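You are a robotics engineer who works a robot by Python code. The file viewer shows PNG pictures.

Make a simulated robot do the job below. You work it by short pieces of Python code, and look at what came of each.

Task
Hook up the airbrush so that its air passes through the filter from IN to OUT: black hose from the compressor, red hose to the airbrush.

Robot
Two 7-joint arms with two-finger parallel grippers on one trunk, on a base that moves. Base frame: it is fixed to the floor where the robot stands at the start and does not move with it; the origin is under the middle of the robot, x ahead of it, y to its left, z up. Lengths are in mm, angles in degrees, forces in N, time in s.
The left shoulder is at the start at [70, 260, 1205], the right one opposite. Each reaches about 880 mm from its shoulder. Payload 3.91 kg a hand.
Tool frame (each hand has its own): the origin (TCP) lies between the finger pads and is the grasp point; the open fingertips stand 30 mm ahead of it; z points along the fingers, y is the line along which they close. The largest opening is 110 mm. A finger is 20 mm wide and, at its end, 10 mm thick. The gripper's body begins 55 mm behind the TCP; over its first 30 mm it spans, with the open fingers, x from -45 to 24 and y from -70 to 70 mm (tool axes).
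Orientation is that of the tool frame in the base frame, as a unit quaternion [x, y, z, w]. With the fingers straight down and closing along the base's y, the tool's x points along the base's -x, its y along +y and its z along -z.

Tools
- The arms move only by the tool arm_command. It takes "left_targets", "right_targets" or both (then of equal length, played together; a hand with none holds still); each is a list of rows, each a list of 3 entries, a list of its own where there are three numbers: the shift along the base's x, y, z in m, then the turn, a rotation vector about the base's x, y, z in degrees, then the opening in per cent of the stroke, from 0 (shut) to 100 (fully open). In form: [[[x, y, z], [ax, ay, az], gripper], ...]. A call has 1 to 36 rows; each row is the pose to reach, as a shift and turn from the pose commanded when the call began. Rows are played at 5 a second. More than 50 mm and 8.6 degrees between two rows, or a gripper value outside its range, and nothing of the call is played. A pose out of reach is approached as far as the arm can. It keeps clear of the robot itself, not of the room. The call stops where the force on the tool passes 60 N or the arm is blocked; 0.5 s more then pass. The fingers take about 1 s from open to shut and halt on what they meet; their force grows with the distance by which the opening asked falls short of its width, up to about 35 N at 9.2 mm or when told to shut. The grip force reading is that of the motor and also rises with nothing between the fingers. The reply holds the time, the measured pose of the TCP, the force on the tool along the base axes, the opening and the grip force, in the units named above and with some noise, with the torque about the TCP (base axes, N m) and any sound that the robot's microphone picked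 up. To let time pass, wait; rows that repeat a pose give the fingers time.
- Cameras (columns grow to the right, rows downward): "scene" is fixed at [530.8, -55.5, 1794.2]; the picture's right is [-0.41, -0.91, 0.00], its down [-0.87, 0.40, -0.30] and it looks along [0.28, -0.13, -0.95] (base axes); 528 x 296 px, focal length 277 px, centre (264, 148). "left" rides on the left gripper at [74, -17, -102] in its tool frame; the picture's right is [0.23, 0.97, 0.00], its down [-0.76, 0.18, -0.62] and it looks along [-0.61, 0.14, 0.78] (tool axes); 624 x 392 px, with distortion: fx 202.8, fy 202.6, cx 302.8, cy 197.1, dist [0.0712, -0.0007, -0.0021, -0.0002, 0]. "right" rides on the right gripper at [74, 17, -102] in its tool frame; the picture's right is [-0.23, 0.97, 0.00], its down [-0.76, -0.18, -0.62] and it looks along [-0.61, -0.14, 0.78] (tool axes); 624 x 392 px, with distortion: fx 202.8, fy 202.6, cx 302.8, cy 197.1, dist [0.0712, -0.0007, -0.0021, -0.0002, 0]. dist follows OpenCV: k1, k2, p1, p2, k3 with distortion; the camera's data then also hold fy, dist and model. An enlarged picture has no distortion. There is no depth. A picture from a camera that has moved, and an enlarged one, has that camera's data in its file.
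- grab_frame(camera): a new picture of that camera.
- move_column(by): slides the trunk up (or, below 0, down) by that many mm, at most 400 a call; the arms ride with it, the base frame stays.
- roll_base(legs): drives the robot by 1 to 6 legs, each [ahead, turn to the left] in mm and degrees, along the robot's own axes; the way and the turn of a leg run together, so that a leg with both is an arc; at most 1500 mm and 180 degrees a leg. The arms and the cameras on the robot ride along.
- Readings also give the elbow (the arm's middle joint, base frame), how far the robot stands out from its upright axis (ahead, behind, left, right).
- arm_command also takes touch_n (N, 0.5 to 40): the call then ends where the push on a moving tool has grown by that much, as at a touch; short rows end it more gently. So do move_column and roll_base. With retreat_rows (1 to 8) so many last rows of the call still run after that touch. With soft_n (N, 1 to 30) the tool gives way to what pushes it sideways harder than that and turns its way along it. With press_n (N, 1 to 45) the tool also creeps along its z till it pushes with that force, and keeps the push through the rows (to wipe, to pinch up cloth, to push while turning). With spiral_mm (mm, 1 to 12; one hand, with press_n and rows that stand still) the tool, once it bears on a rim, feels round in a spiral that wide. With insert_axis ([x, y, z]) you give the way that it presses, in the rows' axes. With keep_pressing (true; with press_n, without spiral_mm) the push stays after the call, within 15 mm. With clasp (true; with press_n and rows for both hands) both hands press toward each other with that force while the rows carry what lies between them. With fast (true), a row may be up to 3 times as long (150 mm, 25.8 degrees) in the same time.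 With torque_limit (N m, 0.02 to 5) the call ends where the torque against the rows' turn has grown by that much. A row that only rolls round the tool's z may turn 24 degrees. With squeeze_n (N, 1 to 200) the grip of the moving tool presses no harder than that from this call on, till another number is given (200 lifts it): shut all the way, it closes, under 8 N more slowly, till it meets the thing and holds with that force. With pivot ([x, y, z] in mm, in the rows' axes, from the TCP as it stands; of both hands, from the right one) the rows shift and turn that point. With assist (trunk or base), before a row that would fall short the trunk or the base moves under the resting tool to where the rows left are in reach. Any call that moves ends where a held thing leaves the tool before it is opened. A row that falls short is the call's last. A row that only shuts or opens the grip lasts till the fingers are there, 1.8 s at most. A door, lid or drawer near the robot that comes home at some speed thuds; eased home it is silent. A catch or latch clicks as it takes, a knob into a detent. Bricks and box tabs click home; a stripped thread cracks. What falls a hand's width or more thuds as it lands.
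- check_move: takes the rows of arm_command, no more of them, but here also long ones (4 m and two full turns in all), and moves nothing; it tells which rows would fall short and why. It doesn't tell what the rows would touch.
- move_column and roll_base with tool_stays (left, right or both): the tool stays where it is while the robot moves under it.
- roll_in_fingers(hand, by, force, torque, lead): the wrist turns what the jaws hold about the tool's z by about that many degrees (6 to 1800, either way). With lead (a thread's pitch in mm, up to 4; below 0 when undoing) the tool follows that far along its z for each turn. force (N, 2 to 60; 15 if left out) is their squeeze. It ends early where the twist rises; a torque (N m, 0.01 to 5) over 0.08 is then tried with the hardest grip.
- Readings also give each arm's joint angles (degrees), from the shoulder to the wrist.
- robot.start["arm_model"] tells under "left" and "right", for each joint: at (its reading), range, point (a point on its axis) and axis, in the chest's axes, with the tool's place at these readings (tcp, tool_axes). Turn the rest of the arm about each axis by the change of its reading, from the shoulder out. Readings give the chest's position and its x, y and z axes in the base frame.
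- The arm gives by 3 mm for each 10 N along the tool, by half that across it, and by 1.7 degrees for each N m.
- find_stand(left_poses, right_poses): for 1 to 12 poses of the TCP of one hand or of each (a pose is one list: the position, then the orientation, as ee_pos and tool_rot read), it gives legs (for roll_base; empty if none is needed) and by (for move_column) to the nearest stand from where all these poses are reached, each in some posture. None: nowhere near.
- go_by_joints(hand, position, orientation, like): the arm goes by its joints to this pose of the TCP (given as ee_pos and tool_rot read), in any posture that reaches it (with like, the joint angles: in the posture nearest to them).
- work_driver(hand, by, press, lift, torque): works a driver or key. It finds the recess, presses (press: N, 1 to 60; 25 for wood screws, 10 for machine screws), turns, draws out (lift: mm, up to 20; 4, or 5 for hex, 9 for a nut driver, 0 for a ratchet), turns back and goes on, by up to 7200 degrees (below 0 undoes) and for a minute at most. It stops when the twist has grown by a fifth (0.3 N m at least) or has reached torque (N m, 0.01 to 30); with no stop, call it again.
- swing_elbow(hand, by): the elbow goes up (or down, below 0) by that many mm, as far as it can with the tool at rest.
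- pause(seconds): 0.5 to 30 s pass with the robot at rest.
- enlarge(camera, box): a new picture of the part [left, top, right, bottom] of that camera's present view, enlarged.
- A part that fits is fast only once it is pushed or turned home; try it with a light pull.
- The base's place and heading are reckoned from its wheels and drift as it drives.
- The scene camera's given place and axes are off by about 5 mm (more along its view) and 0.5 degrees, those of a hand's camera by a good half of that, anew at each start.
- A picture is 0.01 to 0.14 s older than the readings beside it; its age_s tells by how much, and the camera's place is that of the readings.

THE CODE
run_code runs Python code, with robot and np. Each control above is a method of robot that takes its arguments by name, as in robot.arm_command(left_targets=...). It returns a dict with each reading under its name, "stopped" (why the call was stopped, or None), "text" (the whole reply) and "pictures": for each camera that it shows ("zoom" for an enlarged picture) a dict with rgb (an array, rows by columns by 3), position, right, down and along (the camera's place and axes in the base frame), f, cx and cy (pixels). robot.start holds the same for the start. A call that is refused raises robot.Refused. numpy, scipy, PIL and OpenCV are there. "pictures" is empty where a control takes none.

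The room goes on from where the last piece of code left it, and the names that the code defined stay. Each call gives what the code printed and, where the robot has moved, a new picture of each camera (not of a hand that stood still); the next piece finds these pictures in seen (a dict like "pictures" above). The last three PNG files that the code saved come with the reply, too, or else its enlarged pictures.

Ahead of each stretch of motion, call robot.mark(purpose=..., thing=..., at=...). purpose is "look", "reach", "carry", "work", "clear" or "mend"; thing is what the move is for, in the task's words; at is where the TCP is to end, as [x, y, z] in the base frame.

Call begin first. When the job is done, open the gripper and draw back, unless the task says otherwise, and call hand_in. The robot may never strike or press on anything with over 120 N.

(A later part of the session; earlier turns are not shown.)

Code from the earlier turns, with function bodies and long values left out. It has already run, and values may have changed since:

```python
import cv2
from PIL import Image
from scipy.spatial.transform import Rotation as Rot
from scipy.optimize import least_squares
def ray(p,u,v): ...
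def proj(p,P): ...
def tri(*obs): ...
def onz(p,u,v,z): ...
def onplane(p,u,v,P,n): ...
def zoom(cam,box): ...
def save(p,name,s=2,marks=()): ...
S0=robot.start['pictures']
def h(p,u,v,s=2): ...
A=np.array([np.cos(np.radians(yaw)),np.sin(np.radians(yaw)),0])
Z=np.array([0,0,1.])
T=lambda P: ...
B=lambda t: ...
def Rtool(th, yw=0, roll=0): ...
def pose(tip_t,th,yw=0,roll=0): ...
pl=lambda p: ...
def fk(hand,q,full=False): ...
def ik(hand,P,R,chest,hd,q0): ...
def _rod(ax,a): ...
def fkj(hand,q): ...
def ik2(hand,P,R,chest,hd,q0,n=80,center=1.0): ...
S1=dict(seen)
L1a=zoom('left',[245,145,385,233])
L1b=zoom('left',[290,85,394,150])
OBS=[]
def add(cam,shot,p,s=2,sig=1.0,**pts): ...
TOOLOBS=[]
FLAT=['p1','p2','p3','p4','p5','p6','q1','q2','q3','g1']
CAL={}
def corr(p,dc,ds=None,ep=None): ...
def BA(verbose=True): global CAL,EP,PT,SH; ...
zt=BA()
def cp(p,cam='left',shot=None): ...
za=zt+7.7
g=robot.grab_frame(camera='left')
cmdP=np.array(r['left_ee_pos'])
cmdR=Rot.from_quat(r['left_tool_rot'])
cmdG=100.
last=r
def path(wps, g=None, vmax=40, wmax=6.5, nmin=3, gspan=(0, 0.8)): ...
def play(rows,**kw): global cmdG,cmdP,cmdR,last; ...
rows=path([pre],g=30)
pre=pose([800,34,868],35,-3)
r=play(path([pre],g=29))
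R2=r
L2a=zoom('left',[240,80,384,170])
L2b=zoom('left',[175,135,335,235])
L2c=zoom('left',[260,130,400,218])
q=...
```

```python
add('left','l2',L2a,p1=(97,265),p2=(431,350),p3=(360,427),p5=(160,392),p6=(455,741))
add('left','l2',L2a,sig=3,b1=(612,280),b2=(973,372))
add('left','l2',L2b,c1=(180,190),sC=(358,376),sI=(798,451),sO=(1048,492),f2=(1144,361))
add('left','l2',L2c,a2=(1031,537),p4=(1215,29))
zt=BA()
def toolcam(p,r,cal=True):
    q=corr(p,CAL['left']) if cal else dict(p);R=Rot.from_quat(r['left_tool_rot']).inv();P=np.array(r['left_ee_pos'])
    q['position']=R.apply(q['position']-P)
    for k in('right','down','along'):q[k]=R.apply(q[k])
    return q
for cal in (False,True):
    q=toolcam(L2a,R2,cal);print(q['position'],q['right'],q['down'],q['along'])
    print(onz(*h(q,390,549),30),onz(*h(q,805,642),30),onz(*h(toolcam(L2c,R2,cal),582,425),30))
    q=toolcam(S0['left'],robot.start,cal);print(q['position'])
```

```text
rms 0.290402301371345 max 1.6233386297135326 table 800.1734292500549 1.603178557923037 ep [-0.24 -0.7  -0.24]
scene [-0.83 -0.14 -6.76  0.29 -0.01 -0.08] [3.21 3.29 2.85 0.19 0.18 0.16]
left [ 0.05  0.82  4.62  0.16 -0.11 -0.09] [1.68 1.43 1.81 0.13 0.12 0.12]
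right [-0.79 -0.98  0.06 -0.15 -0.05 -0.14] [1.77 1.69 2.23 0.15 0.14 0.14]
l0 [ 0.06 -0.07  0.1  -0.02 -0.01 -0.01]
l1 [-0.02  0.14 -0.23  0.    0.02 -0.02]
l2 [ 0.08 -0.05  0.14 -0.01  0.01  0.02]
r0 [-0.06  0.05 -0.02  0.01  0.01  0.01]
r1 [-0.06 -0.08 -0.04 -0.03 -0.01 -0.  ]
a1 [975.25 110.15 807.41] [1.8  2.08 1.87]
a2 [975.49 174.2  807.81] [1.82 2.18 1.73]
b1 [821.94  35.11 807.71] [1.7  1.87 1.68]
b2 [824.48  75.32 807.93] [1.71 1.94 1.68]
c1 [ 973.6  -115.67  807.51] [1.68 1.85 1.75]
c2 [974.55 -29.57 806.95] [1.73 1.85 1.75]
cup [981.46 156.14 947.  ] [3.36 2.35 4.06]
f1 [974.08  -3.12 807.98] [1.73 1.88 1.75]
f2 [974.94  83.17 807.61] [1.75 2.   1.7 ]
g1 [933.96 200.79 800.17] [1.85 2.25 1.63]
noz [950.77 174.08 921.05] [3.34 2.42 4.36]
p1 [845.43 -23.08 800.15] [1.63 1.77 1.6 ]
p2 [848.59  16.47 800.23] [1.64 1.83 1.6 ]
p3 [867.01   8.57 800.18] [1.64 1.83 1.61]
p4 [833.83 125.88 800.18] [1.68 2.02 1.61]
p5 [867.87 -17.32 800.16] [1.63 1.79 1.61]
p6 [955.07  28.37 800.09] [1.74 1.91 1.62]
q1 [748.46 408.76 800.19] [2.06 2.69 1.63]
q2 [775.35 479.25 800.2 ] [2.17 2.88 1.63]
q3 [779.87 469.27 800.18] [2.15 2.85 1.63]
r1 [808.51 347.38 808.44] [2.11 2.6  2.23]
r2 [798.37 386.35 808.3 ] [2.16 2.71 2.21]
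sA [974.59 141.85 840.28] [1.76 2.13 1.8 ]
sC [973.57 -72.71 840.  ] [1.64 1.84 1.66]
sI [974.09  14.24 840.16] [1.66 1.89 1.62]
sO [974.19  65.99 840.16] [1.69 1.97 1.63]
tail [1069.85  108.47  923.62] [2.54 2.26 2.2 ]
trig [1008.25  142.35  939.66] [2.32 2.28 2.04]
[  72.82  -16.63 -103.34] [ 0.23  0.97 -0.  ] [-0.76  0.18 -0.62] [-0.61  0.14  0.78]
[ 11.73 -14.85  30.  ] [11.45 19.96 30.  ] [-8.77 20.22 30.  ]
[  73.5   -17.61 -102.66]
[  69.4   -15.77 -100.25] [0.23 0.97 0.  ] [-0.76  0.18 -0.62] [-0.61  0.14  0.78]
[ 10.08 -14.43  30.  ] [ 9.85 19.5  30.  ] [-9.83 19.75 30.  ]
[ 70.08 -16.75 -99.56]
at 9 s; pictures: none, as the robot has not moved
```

```python
nr=np.array([0.2274,0.9738,0]);na=np.array([-0.6067,0.1417,0.7823]);nr/=np.linalg.norm(nr);na-=nr*(na@nr);na/=np.linalg.norm(na)
Mnom=np.c_[nr,np.cross(na,nr),na];Cnom=np.array([74,-17,-102.])
def toolpose(p):
    M=np.c_[p['right'],p['down'],p['along']];R=Rot.from_matrix(M@Mnom.T);return np.array(p['position'])-R.apply(Cnom),R
for p,rr in ((S0['left'],robot.start),(S1['left'],None),(L2a,R2)):
    P,R=toolpose(p);print(T(P),T(np.array(rr['left_ee_pos'])) if rr else None, (R*Rot.from_quat(rr['left_tool_rot']).inv()).as_rotvec(degrees=True) if rr else None)
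print(T(cmdP))
def addtool(p,pt,u,v,sig=2): TOOLOBS.append((np.array(pt,float),p,*toolpose(p),(u+.5)/2-.5,(v+.5)/2-.5,sig))
TOOLOBS.clear()
addtool(L2a,[10,-16.95,30],390,549);addtool(L2a,[10,16.95,30],805,642);addtool(L2c,[-10,16.95,30],582,425)
addtool(L1a,[10,55.9,30],1238,190,3);addtool(L1a,[-10,55.9,30],1136,376,3)
zt=BA()
for pt,p,tp,tR,u,v,sg in TOOLOBS: print(proj(corr(p,CAL['left']),tp+tR.apply(pt))-[u,v])
def circ(c,ax,r,n=24):
    ax=ax/np.linalg.norm(ax);e1=np.cross(ax,Z);e1/=np.linalg.norm(e1);e2=np.cross(ax,e1)
    t=np.linspace(0,2*np.pi,n+1);return c+r*(np.outer(np.cos(t),e1)+np.outer(np.sin(t),e2))
def drawplug(q,name,plugs,s=2,extra=(),L=25,rad=7):
    im=cv2.resize(q['rgb'],None,fx=s,fy=s,interpolation=cv2.INTER_CUBIC)
    im=(255*(im/255.)**0.7).astype(np.uint8)
    def poly(Ps,col):
        pts=np.array([(proj(q,P)+.5)*s-.5 for P in Ps]);cv2.polylines(im,[np.round(pts*8).astype(np.int32)],False,col,1,cv2.LINE_AA,3)
    for c,ax in plugs:
        poly(circ(c-ax*L/2,ax,rad),(255,255,0));poly(circ(c+ax*L/2,ax,rad),(0,255,255));poly(circ(c+ax*(L/2+8),ax,2.7),(255,0,255));poly(circ(c-ax*(L/2+10),ax,2.9),(0,255,0))
    for e in extra: poly(e,(255,0,0))
    Image.fromarray(im).save(name)
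dirv=lambda yw,pt=0: np.cos(np.radians(pt))*Rot.from_rotvec(Z*np.radians(yw)).apply(A)+np.sin(np.radians(pt))*Z
drawplug(cp(L2a,'left','l2'),'a.png',[(PT['b1'],dirv(-3.2)),(PT['b2'],dirv(-2))])
drawplug(cp(L1b,'left','l1'),'b.png',[(PT['b1'],dirv(-3.2)),(PT['b2'],dirv(-2))])
```

```text
[ 528.52  269.99 1214.  ] [ 527.91  270.14 1213.3 ] [ 0.12 -0.   -0.  ]
[ 773.26  -46.32 1213.85] None None
[781.41  33.82 895.25] [781.15  33.23 893.3 ] [ 0.07 -0.11  0.08]
[782.82  34.9  892.57]
rms 0.3167871853113621 max 1.7198154338054028 table 801.818858794304 0.995315870057614 ep [-0.65 -1.55 -0.25]
scene [-0.36 -0.79 -5.33  0.34  0.03 -0.03] [3.14 3.29 1.77 0.19 0.18 0.15]
left [-2.02  2.29  5.16  0.2  -0.15 -0.04] [0.33 0.42 0.82 0.13 0.11 0.11]
right [-0.97 -0.11  0.44 -0.19 -0.09 -0.08] [1.5  1.51 1.85 0.15 0.13 0.14]
l0 [ 0.   -0.03  0.1  -0.01 -0.   -0.01]
l1 [-0.15  0.31 -0.22  0.02  0.04 -0.01]
l2 [ 0.2  -0.2   0.09 -0.02  0.01  0.02]
r0 [-0.02  0.02  0.01  0.    0.    0.01]
r1 [-0.04 -0.1  -0.03 -0.02 -0.01 -0.01]
a1 [975.96 107.78 809.1 ] [1.41 0.87 1.33]
a2 [976.27 171.7  809.47] [1.44 0.87 1.19]
b1 [822.99  33.12 809.32] [1.09 0.65 1.13]
b2 [825.57  73.24 809.53] [1.12 0.66 1.14]
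c1 [ 974.11 -117.49  809.1 ] [1.23 1.03 1.22]
c2 [975.12 -31.56 808.62] [1.27 0.84 1.22]
cup [982.31 153.7  948.15] [3.2  1.34 3.89]
f1 [974.68  -5.18 809.65] [1.27 0.82 1.21]
f2 [975.64  80.9  809.26] [1.33 0.8  1.15]
g1 [934.88 198.24 801.81] [1.4  0.95 1.04]
noz [951.76 171.66 922.21] [3.17 1.41 4.21]
p1 [846.34 -24.97 801.79] [1.01 0.63 1.  ]
p2 [849.55  14.5  801.87] [1.02 0.61 1.  ]
p3 [867.91   6.59 801.82] [1.04 0.63 1.  ]
p4 [834.95 123.68 801.82] [1.08 0.65 1.01]
p5 [868.74 -19.24 801.8 ] [1.04 0.65 1.  ]
p6 [955.77  26.26 801.74] [1.26 0.77 1.03]
q1 [750.07 405.91 801.84] [1.5  1.1  1.04]
q2 [776.96 476.17 801.86] [1.66 1.25 1.04]
q3 [781.46 466.21 801.83] [1.64 1.23 1.04]
r1 [809.91 344.63 810.03] [1.64 1.16 1.85]
r2 [799.84 383.51 809.91] [1.69 1.26 1.82]
sA [975.32 139.4  841.89] [1.39 0.89 1.26]
sC [974.12 -74.62 841.53] [1.2  0.93 1.12]
sI [974.71  12.14 841.73] [1.2  0.79 1.05]
sO [974.86  63.76 841.74] [1.26 0.79 1.07]
tail [1070.24  105.99  925.08] [2.34 1.29 1.81]
trig [1008.85  139.86  941.05] [2.1  1.25 1.63]
[-0.38 -0.07]
[ 1.51 -0.98]
[-0.64  1.29]
[-0.22 -1.2 ]
[-2.06  2.29]
at 9 s; pictures: a.png, b.png
```

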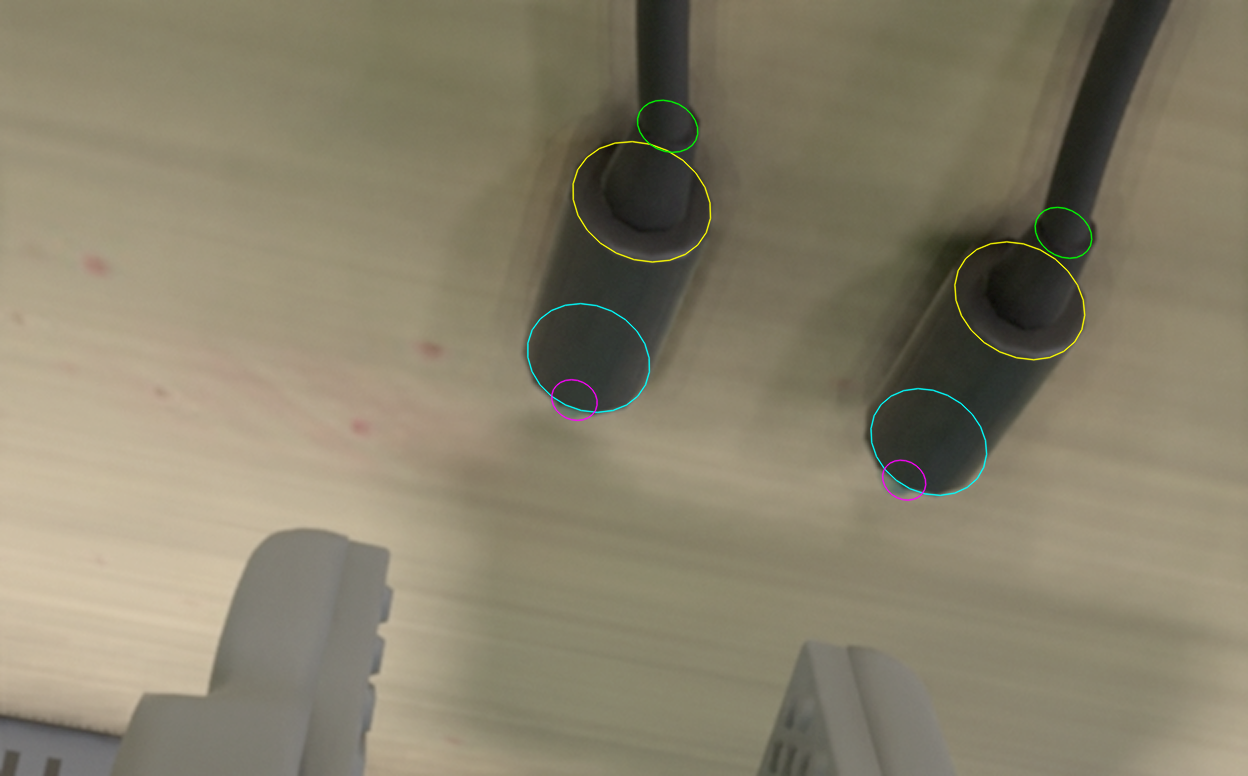

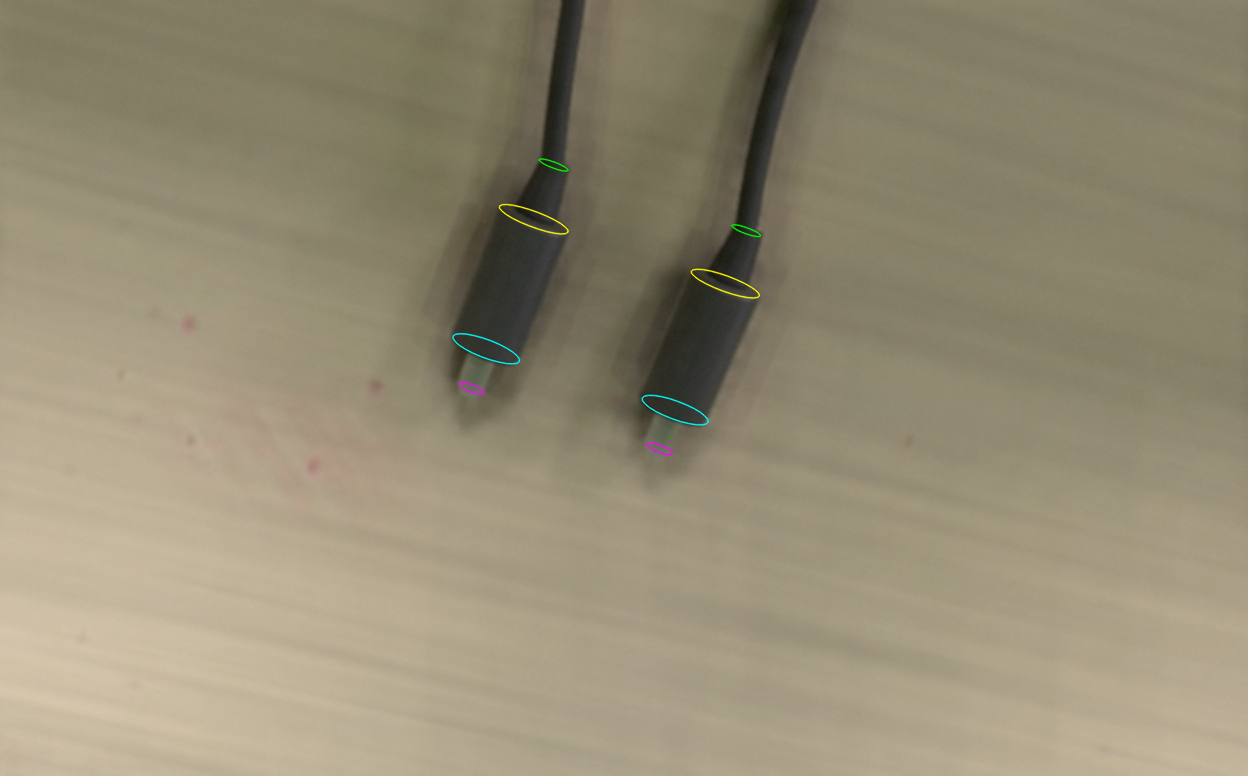

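```python
def sync():
    global cmdP,cmdR
    p=robot.grab_frame(camera='left')['pictures']['left'];P,R=toolpose(p)
    print('actual-cmd',T(P-cmdP),T((R*cmdR.inv()).as_rotvec(degrees=True)),'tip',T(P+R.apply([0,0,30])));cmdP,cmdR=P,R;return p
sync()
gp=pose(T(PT['b1']+dirv(-3.2)*1.0)*[1,1,0]+[0,0,809.0],35,-3.2)
via=(gp[0]+np.array([0,0,22])-A*3,gp[1])
robot.mark(purpose='reach',thing='black hose, compressor end',at=[float(v) for v in gp[0]])
r=play(path([via,gp],vmax=16))
c0=(cmdP.copy(),cmdR);sync();cmdP,cmdR=c0
L3a=zoom('left',[245,110,375,192]);drawplug(cp(L3a),'a.png',[(PT['b1'],dirv(-3.2)),(PT['b2'],dirv(-2))])
```

```text
actual-cmd [-1.41 -1.08  2.67] [ 0.17  0.08 -0.04] tip [798.56  32.98 870.64]
stopped: None | tip [825.81  32.9  807.78] err [ 1.89 -0.22 -1.17] [0.07 0.16 0.08] F [-0.18 -0.08  0.  ] w 31.9 0.1 q [84.5, 15.2, -111.4, 89.3, -53.5, -37.6, 155.6]
["left joints allow a turn about the tool's z of: [350.0, -210.0]"]
actual-cmd [1.67 0.16 1.33] [0.1  0.19 0.12] tip [825.58  33.31 810.27]
at 10 s; pictures: scene, left, a.png
```

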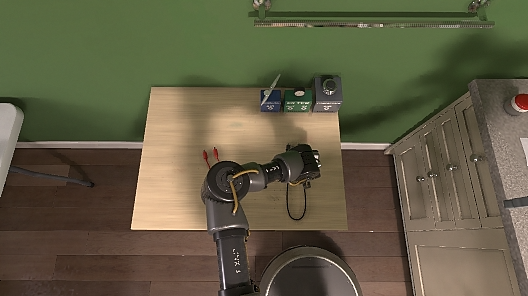

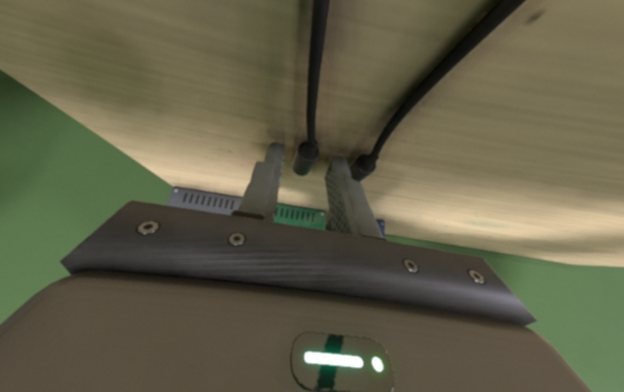

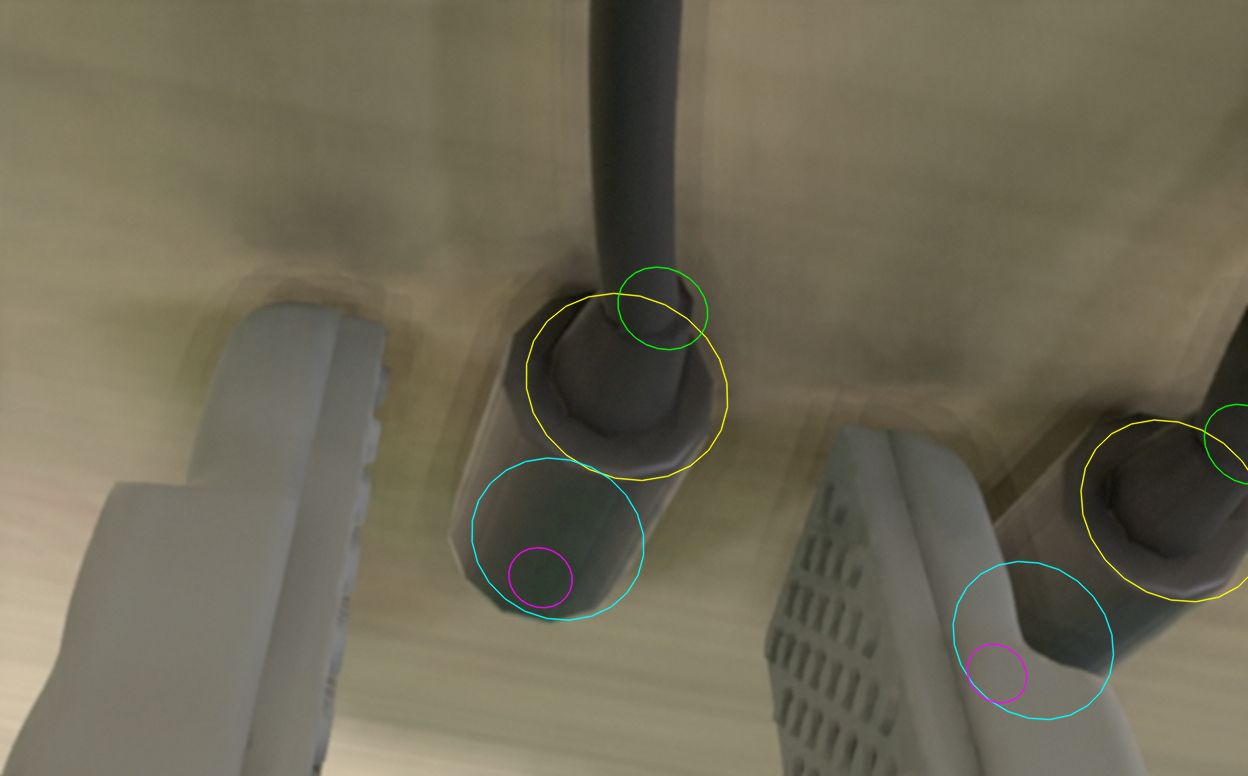

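```python
sync()
d=(-dirv(-3.2)*2.0-Z*0.6)/1000
robot.mark(purpose='reach',thing='black hose, compressor end',at=[float(v) for v in cmdP+d*1000])
dl=[float(v) for v in d]
r=play([[dl,[0,0,0],24],[dl,[0,0,0],0],[dl,[0,0,0],0]])
c0=(cmdP.copy(),cmdR);sync();cmdP,cmdR=c0
L4a=zoom('left',[250,115,360,184]);drawplug(cp(L4a),'a.png',[(PT['b1'],dirv(-3.2))])
print('face heading',np.degrees(np.arctan2(*(T(PT['a2']-PT['c1'])[[0,1]]*[-1,1]))))
```

```text
actual-cmd [1.67 0.16 1.33] [0.1  0.19 0.12] tip [825.58  33.31 810.27]
stopped: None | tip [823.91  34.09 806.39] err [ 0.15  0.65 -3.41] [ 0.01 -0.4   0.06] F [-0.12  0.5  -0.5 ] w 13.2 35.3 q [84.2, 15.3, -111.6, 89.9, -53.2, -38.6, 155.8]
["left joints allow a turn about the tool's z of: [350.0, -210.0]"]
actual-cmd [ 0.57  0.5  -3.59] [ 0.09 -0.67 -0.01] tip [824.43  33.96 806.28]
face heading -0.4279375365795473
at 12 s; pictures: scene, left, a.png
```

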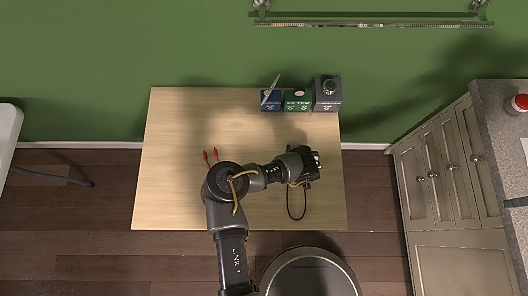

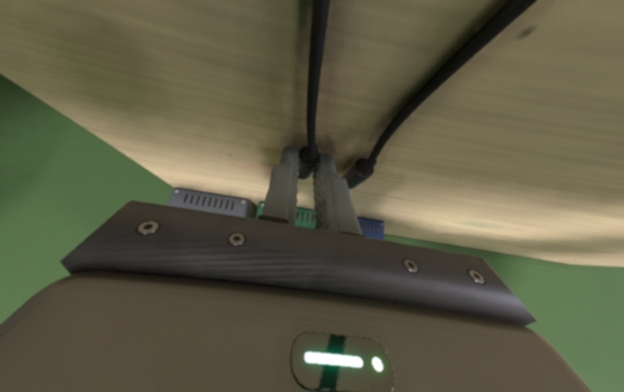

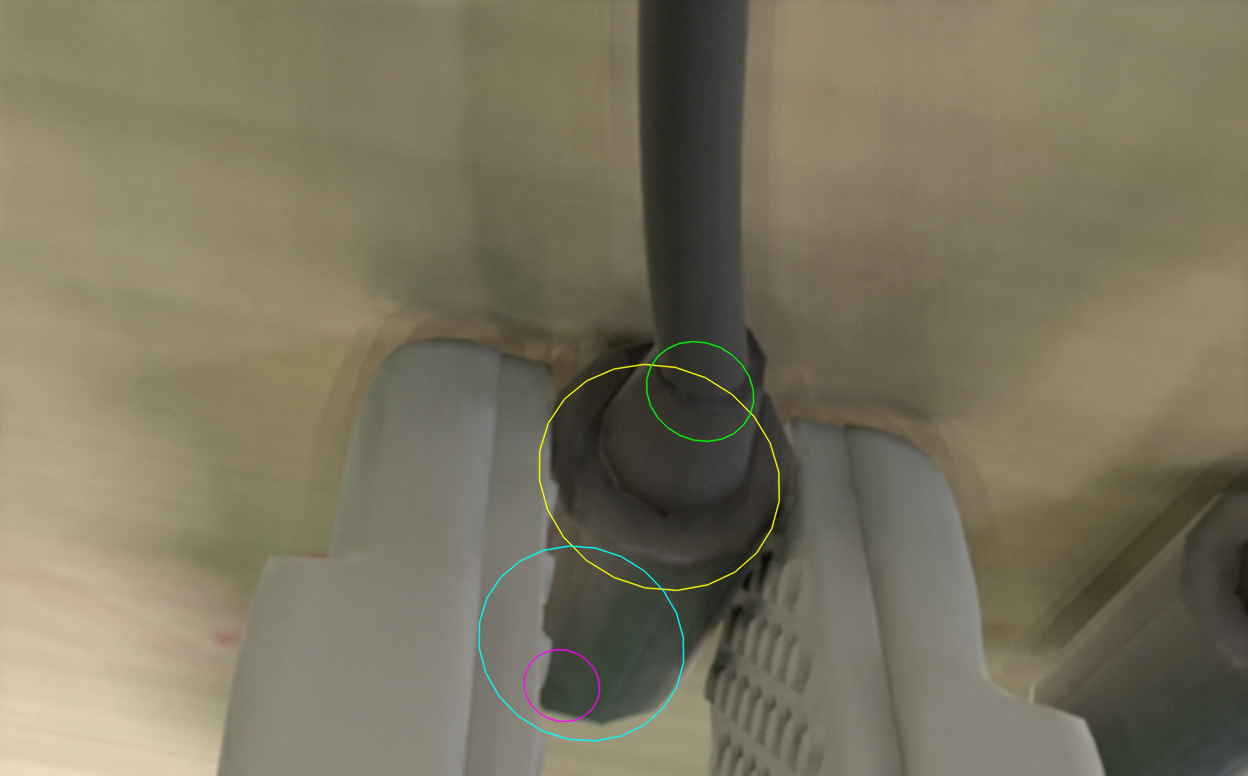

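```python
sync()
fy=-0.4
tgt=pose([932,-74.6,839.3],35,fy)
via=(cmdP+Z*30,cmdR)
via2=(tgt[0]-A*30+Z*2,tgt[1])
robot.mark(purpose='carry',thing='black hose, to the compressor AIR socket',at=[float(v) for v in tgt[0]])
r=play(path([via,via2,tgt],vmax=22))
c0=(cmdP.copy(),cmdR)
for i in range(3): sync();cmdP,cmdR=c0
L5a=zoom('left',[250,125,360,194]);L5b=zoom('left',[205,105,405,231]);save(L5a,'a.png');save(L5b,'b.png')
for p in (L5a,L5b):
    q=cp(p);print({n:(proj(q,PT[n])*2+.5).round() for n in PT if 0<proj(q,PT[n])[0]<624 and 0<proj(q,PT[n])[1]<390})
```

```text
actual-cmd [ 0.57  0.5  -3.59] [ 0.09 -0.67 -0.01] tip [824.43  33.96 806.28]
stopped: None | tip [930.4  -73.19 838.7 ] err [-1.56  1.63 -0.57] [-0.33  0.1  -0.27] F [ 0.56  0.7  -0.7 ] w 13.3 34.8 q [83.2, -8.7, -108.7, 42.9, -51.4, -19.5, 140.9]
["left joints allow a turn about the tool's z of: [340.0, -160.0]"]
actual-cmd [-0.22 -0.    0.81] [-0.27  0.16 -0.29] tip [931.71 -74.8  840.06]
actual-cmd [-0.22 -0.    0.81] [-0.27  0.16 -0.29] tip [931.71 -74.8  840.06]
actual-cmd [-0.22 -0.    0.81] [-0.27  0.16 -0.29] tip [931.71 -74.8  840.06]
{'c1': array([ 82., 205.]), 'c2': array([1071.,  416.]), 'sC': array([535., 668.])}
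{'c1': array([327., 233.]), 'c2': array([869., 348.]), 'f1': array([1025.,  386.]), 'sC': array([576., 487.]), 'sI': array([1122.,  594.])}
at 14 s; pictures: scene, left, a.png, b.png
```

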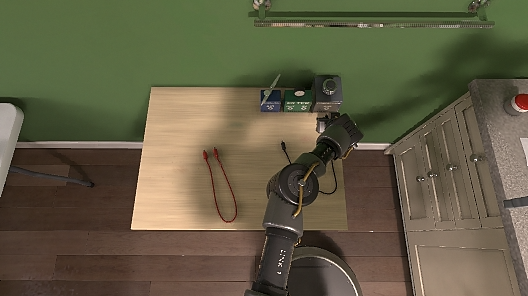

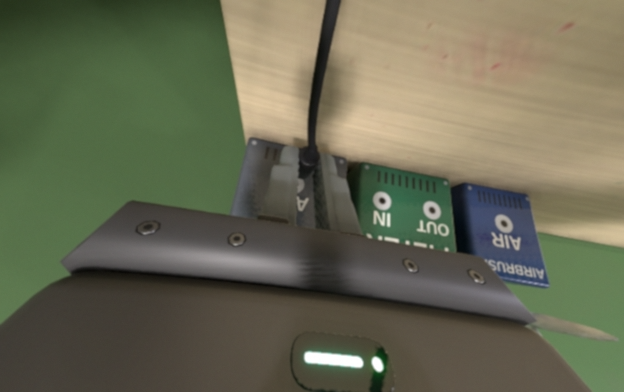

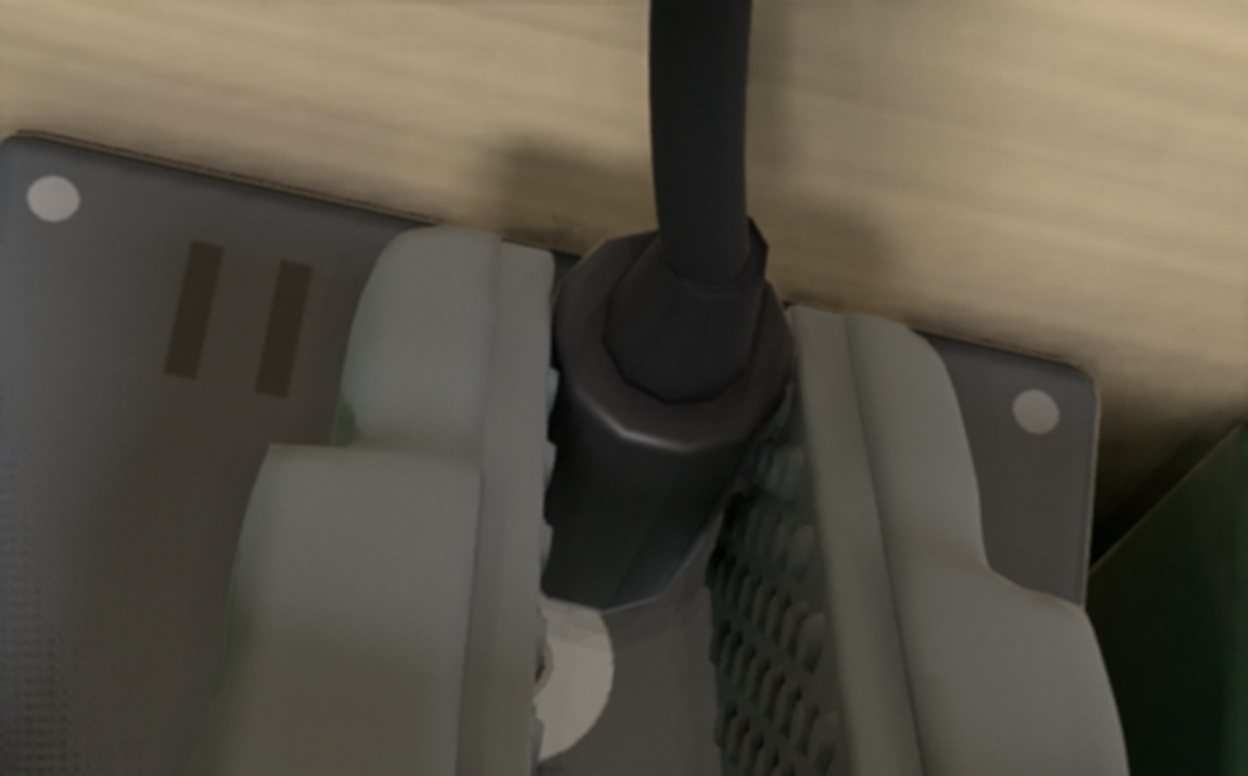

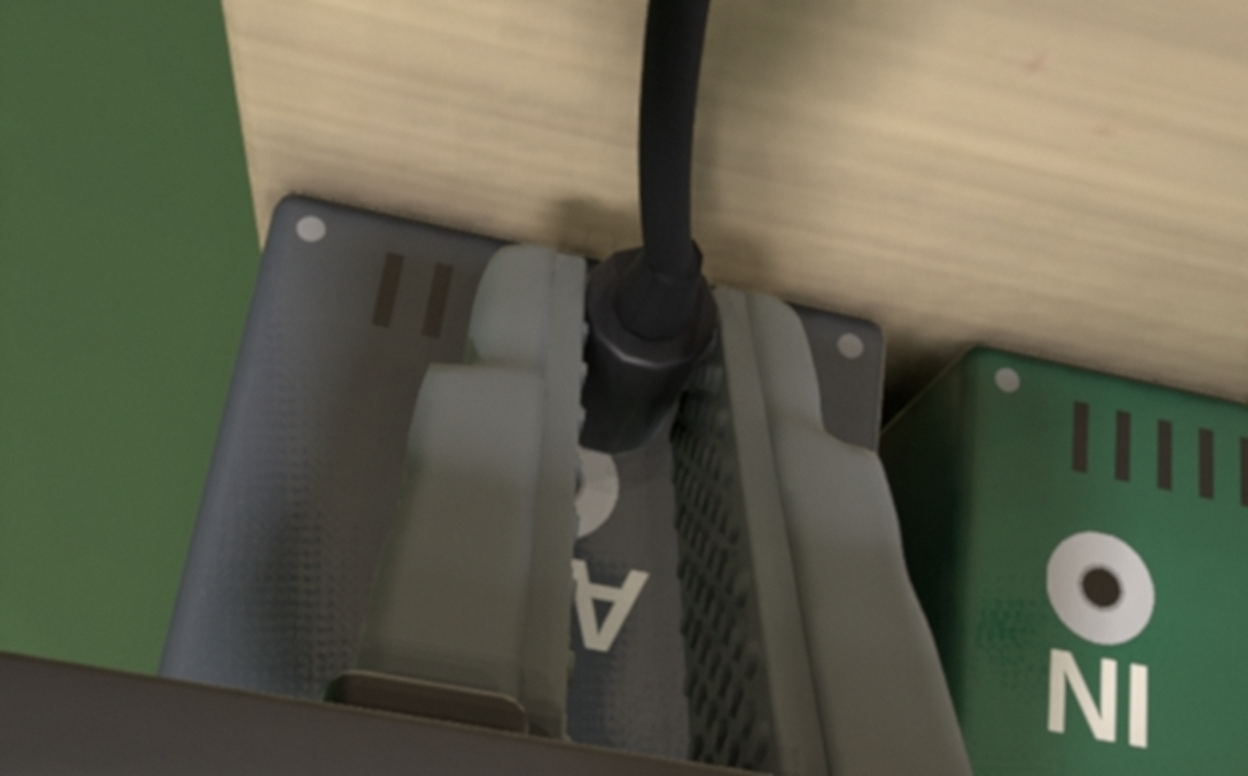

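```python
L5c=zoom('left',[350,145,570,283]);L5d=zoom('left',[420,0,624,128]);L5e=zoom('left',[510,280,624,352]);save(L5c,'a.png');save(L5d,'b.png');save(L5e,'c.png')
for p in (L5c,L5d,L5e):
    q=cp(p);print({n:(proj(q,PT[n])*2+.5).round() for n in PT if 0<proj(q,PT[n])[0]<624 and 0<proj(q,PT[n])[1]<390})
```

```text
{'a1': array([730., 248.]), 'a2': array([1012.,  310.]), 'c2': array([37., 96.]), 'f1': array([179., 130.]), 'f2': array([606., 221.]), 'p6': array([411.,  78.]), 'sA': array([902., 444.]), 'sI': array([266., 320.]), 'sO': array([537., 372.])}
{'p2': array([934., 201.]), 'p3': array([565., 390.]), 'p5': array([280., 318.])}
{'cup': array([398., 768.]), 'noz': array([1018.,  548.])}
at 14 s; pictures: a.png, b.png, c.png
```

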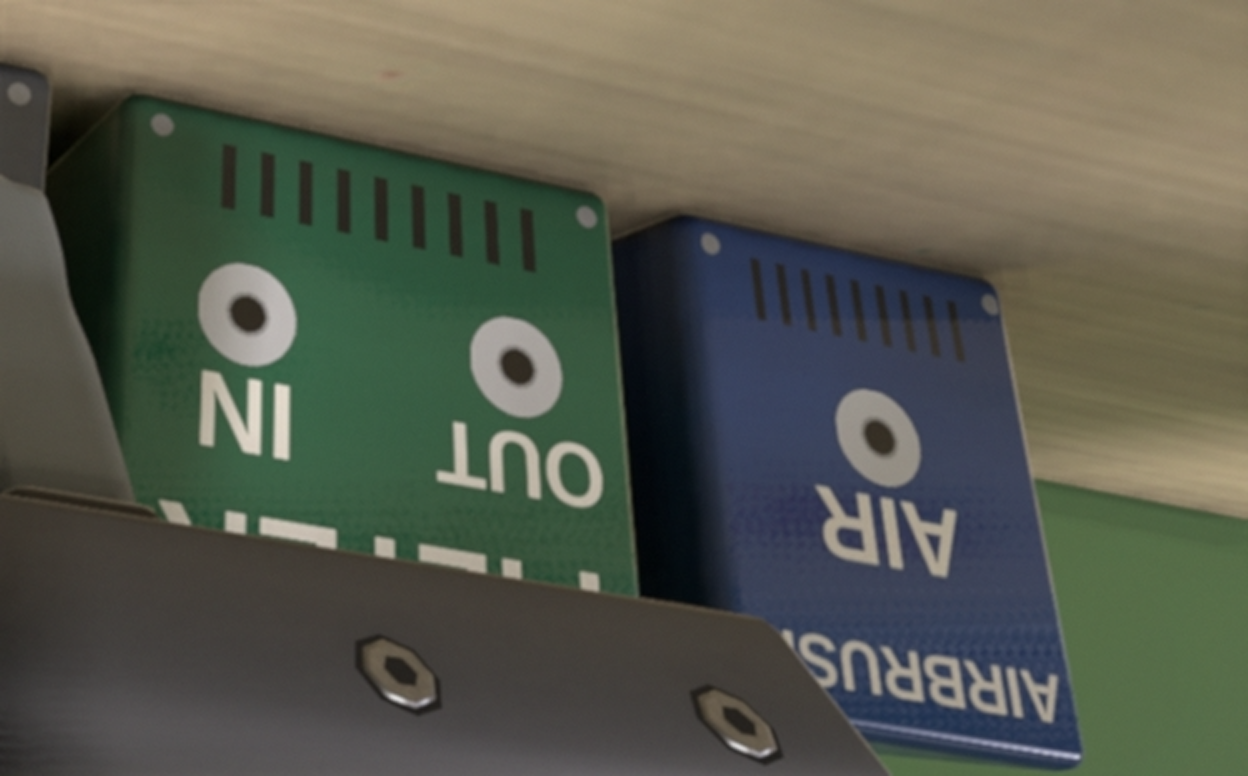

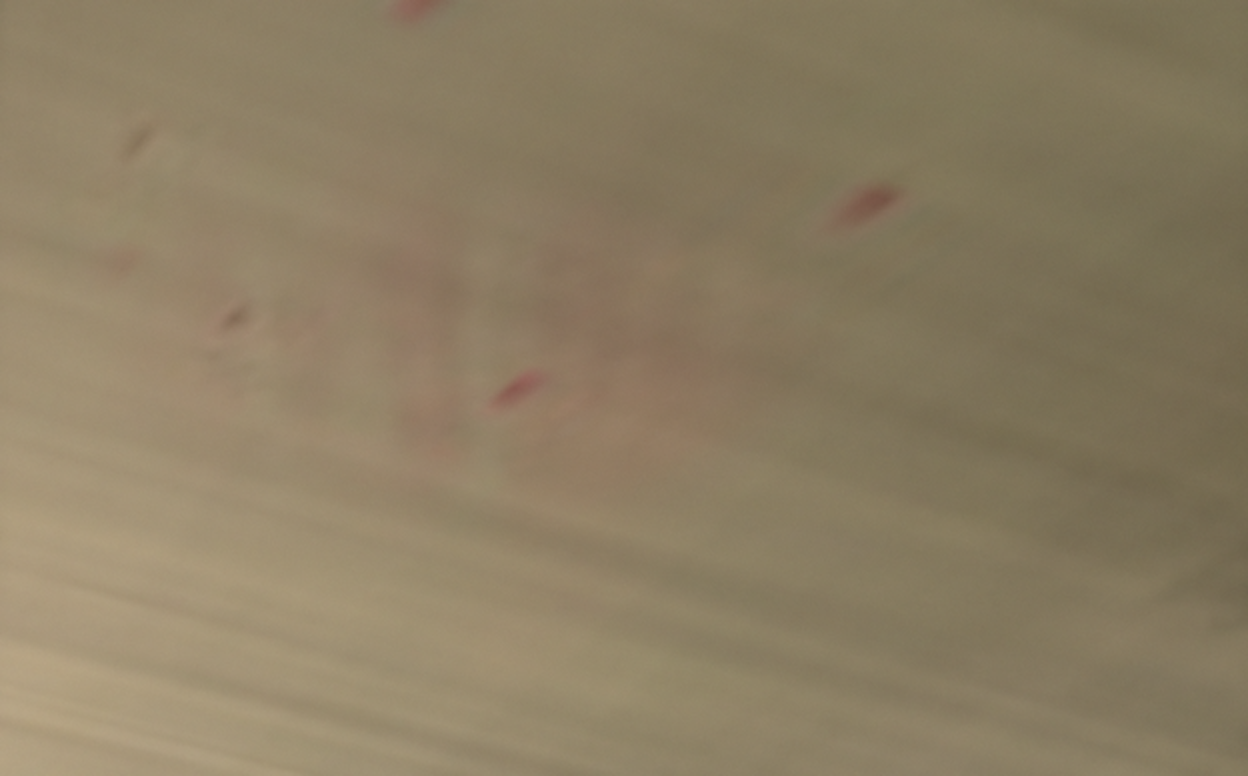

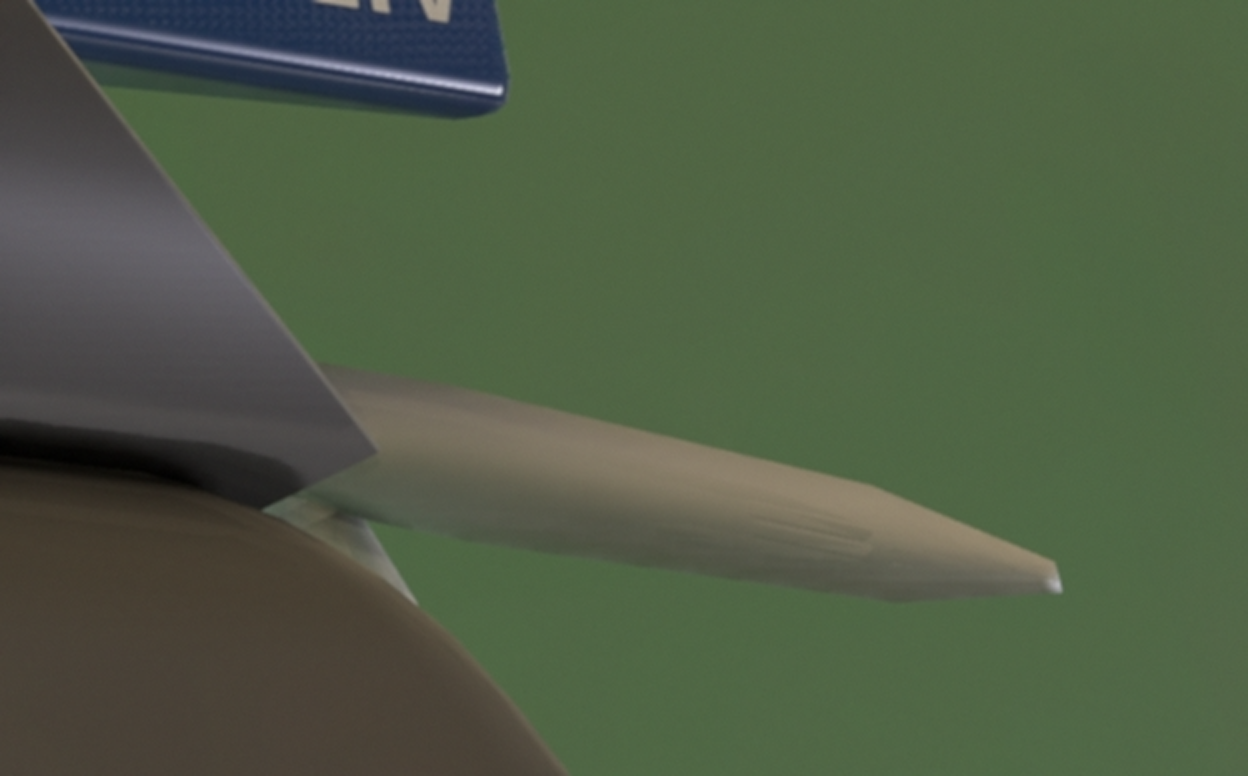

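```python
add('left','l5',L5a,c1=(53,199),c2=(1036,411))
add('left','l5',L5c,f1=(162,125),f2=(586,217),a1=(710,244),a2=(990,304),sI=(248,314),sO=(517,367),sA=(879,437),p6=(390,74))
add('left','l5',L5d,sig=2,p2=(868,205),p3=(518,389),p5=(234,318))
add('left','l5',L5e,sig=2.5,noz=(1055,579))
def BA(verbose=True,sp=1.0,sr=0.2):
    global CAL,PT,SH,EP
    cams=['scene','left','right'];shots=sorted({o[2] for o in OBS}-{'sc'});names=sorted({o[0] for o in OBS})
    names=[n for n in names if len({o[2] for o in OBS if o[0]==n})>1]
    obs=[o for o in OBS if o[0] in names]
    X0=np.array([tri(*[(o[3],o[4],o[5]) for o in obs if o[0]==n])[0] for n in names])
    ns=len(shots);n0=18+6*ns+4
    groups={}
    for o in obs: groups.setdefault((o[1],o[2],id(o[3])),[]).append(o)
    def un(x): return dict(zip(cams,x[:18].reshape(3,6))),dict(zip(shots,x[18:18+6*ns].reshape(-1,6))),x[n0-4:n0-1],x[n0-1],dict(zip(names,x[n0:].reshape(-1,3)))
    def f(x):
        c,s,ep,zt,P=un(x);r=[]
        for (cam,shot,_),os_ in groups.items():
            q=corr(os_[0][3],c[cam],s.get(shot),ep if shot in('sc','l0','r0') else None)
            for o in os_: r+=list((proj(q,P[o[0]])-[o[4],o[5]])/(0.6*o[6]))
        for pt,p,tp,tR,u,v,sg in TOOLOBS: r+=list((proj(corr(p,c['left']),tp+tR.apply(pt))-[u,v])/sg)
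        r+=list(c['scene']/[4,4,7,.4,.4,.4])+list(c['left']/[2,2,3,.25,.25,.25])+list(c['right']/[2,2,3,.25,.25,.25])
        for k in shots: r+=list(s[k]/[sp,sp,sp,sr,sr,sr])
        r+=list(ep/[8,8,.7])+[(P[n][2]-zt)/.15 for n in FLAT if n in P]
        r+=[(P[n][2]-P['sI'][2])/.15 for n in('sC','sO','sA')]+[(P[n][2]-P['f1'][2])/.15 for n in('c1','c2','f2','a1','a2')]
        r+=[((P[s_]-(P[a]+P[b])/2)@A)/.15 for s_,a,b in(('sC','c1','c2'),('sA','a1','a2'))]+[((P['sI']+P['sO']-P['f1']-P['f2'])@A)/.3]
        return np.array(r)
    sol=least_squares(f,np.r_[np.zeros(n0-1),802,X0.ravel()],loss='soft_l1',f_scale=2,max_nfev=30)
    CAL,SH,EP,zt,PT=un(sol.x)
    cov=np.linalg.inv(sol.jac.T@sol.jac);sd=np.sqrt(np.diag(cov))
    if verbose:
        print('rms',np.sqrt(np.mean(sol.fun**2)),'max',abs(sol.fun).max(),'table',zt,sd[n0-1],'ep',EP)
        for i,k in enumerate(cams): print(k,CAL[k],sd[6*i:6*i+6])
        for k in shots: print(k,T(SH[k][:3]),T(SH[k][3:]))
        for i,n in enumerate(names):
            if n[0] not in 'pqg': print(n,T(PT[n]))
    return zt
zt=BA()
S5=zoom('scene',[280,95,368,145]);R5=zoom('right',[420,140,560,228]);save(S5,'a.png');save(R5,'b.png')
```

```text
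rms 0.5308372979012586 max 4.075292727559675 table 800.9822952789368 1.079381282539837 ep [ 0.71 -0.54 -0.31]
scene [-2.1   0.31 -5.71  0.37  0.19 -0.03] [2.81 2.97 1.9  0.17 0.16 0.18]
left [-1.86  2.46  4.92  0.25 -0.23 -0.03] [0.39 0.42 0.84 0.13 0.14 0.11]
right [-1.95  0.   -0.48 -0.12 -0.13 -0.07] [1.52 1.44 1.73 0.16 0.16 0.16]
l0 [ 0.17  0.03 -0.21] [-0.05  0.05 -0.01]
l1 [-0.12  0.1  -0.02] [-0.04  0.01 -0.06]
l2 [ 0.85 -0.76 -0.42] [-0.09  0.02  0.01]
l5 [-0.81  1.06  0.52] [0.03 0.1  0.05]
r0 [-0.1  -0.16  0.16] [-0.04  0.02  0.02]
r1 [ 0.03 -0.32 -0.11] [-0.08 -0.09 -0.04]
a1 [976.61 106.54 808.48]
a2 [977.13 170.69 808.48]
b1 [823.59  32.21 808.52]
b2 [826.23  72.41 808.69]
c1 [ 974.65 -118.97  808.44]
c2 [975.47 -33.04 808.35]
cup [983.31 153.04 947.47]
f1 [975.54  -6.29 808.46]
f2 [976.41  79.73 808.46]
noz [948.46 171.14 924.19]
r1 [810.86 344.09 809.14]
r2 [800.83 382.98 809.  ]
sA [976.75 138.82 840.79]
sC [975.03 -75.98 840.79]
sI [975.76  11.06 840.81]
sO [975.97  62.82 840.84]
tail [1071.4   105.02  924.38]
trig [1009.96  139.11  940.32]
at 14 s; pictures: a.png, b.png
```

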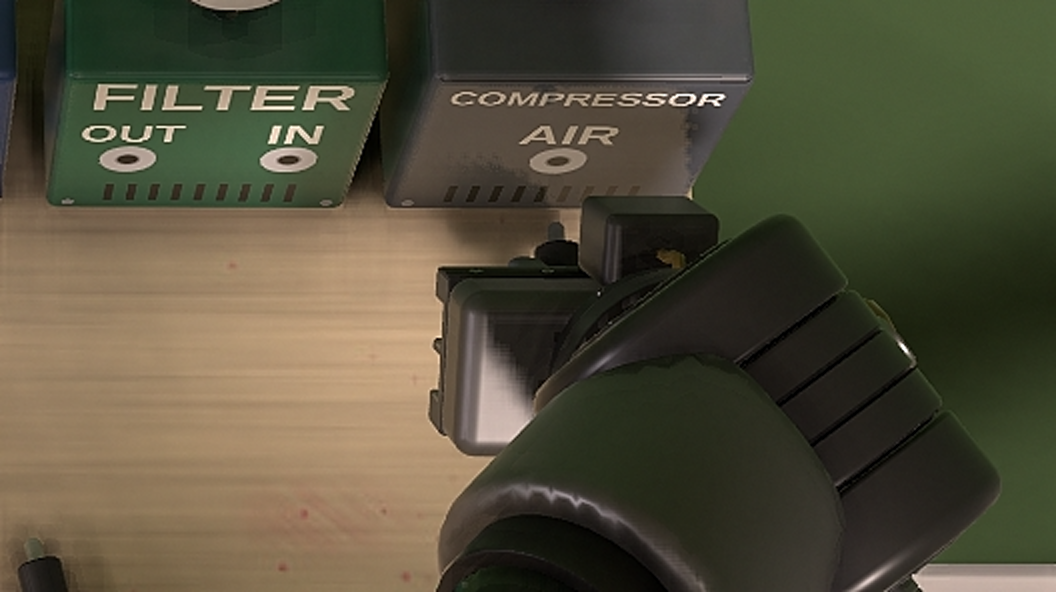

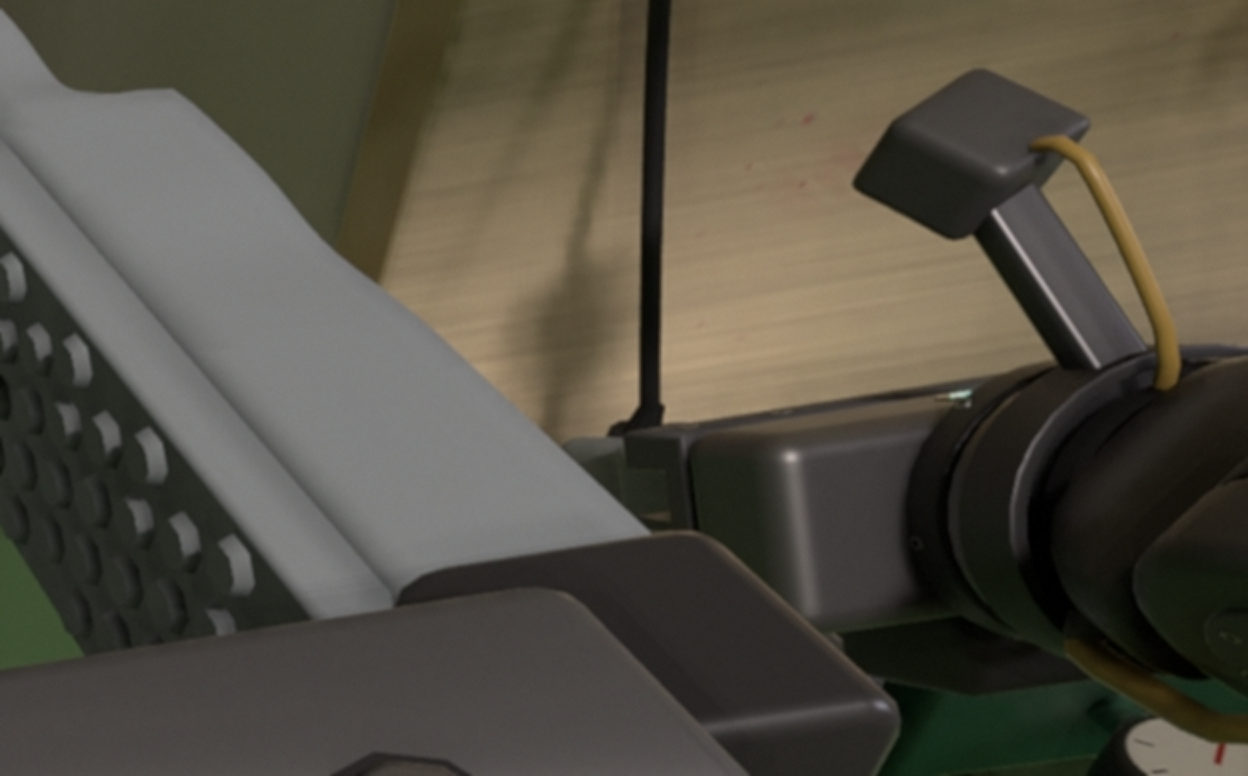

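```python
def truetool(p,shot):
    P,R=toolpose(p);s=SH[shot];Rs=Rot.from_rotvec(s[3:],degrees=True);c=np.array(p['position'])
    return Rs.apply(P-c)+c+s[:3],Rs*R
tP,tR=truetool(L5a,'l5');qs=cp(S5,'scene');ql=cp(L5a,'left','l5')
print('tip',T(tP+tR.apply([0,0,30])),'sC in scene',proj(qs,PT['sC'])*2+.5,'sI',proj(qs,PT['sI'])*2+.5)
axl=Rtool(35).inv().apply(A)
ax=tR.apply(axl);print('axis',T(ax))
def fitplug(ql,rear,qs,pin,ax):
    def f(c):
        r=list((proj(ql,c-ax*12.5)*2+.5-rear)/3)
        if qs is not None: r+=list((proj(qs,c+ax*22.3)*2+.5-pin)/1.5)
        r+=[tR.inv().apply(c-tP)[1]/0.5]
        return r
    s=least_squares(f,tP+tR.apply([0,0,30]));return s.x,s.fun
c,res=fitplug(ql,[675,341],qs,[556,223],ax)
print('plug',T(c),res,'in tool',tR.inv().apply(c-tP),'rel tip',T(c-tP-tR.apply([0,0,30])))
print('pin tip - socket',T(c+ax*22.3-PT['sC']))
drawplug(ql,'a.png',[(c,ax)],extra=[circ(PT['sC'],A,9.7),circ(PT['sC'],A,3.3)]);drawplug(qs,'b.png',[(c,ax)],extra=[circ(PT['sC'],A,9.7)])
for uv,yy in (((583,200),25),((690,197),-25),((605,213),25),((716,213),-25),((583,265),25),((438,268),70)):
    P=onplane(*h(qs,*uv),tP+tR.apply([0,yy,0]),tR.apply([0,1,0]));print(uv,tR.inv().apply(P-tP),T(P))
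```

```text
tip [930.78 -73.59 840.34] sC in scene [557.61 160.12] sI [287.93 159.14]
axis [ 1.   -0.01 -0.  ]
plug [930.42 -73.61 841.33] [ 0.17 -0.04  0.38 -0.2  -0.06] in tool [-0.26 -0.03 28.99] rel tip [-0.36 -0.02  0.98]
pin tip - socket [-22.31   2.12   0.43]
(583, 200) [ -49.06   25.   -100.81] [896.84 -47.64 975.69]
(690, 197) [-37.43 -25.   -22.93] [931.1  -98.32 905.28]
(605, 213) [ -49.9    25.   -127.39] [882.39 -47.38 998.01]
(716, 213) [-37.65 -25.   -53.  ] [914.14 -98.03 930.1 ]
(583, 265) [ -31.94   25.   -106.32] [879.63 -47.47 970.46]
(438, 268) [ -35.87   70.   -133.21] [868.05  -2.23 994.6 ]
at 14 s; pictures: a.png, b.png
```

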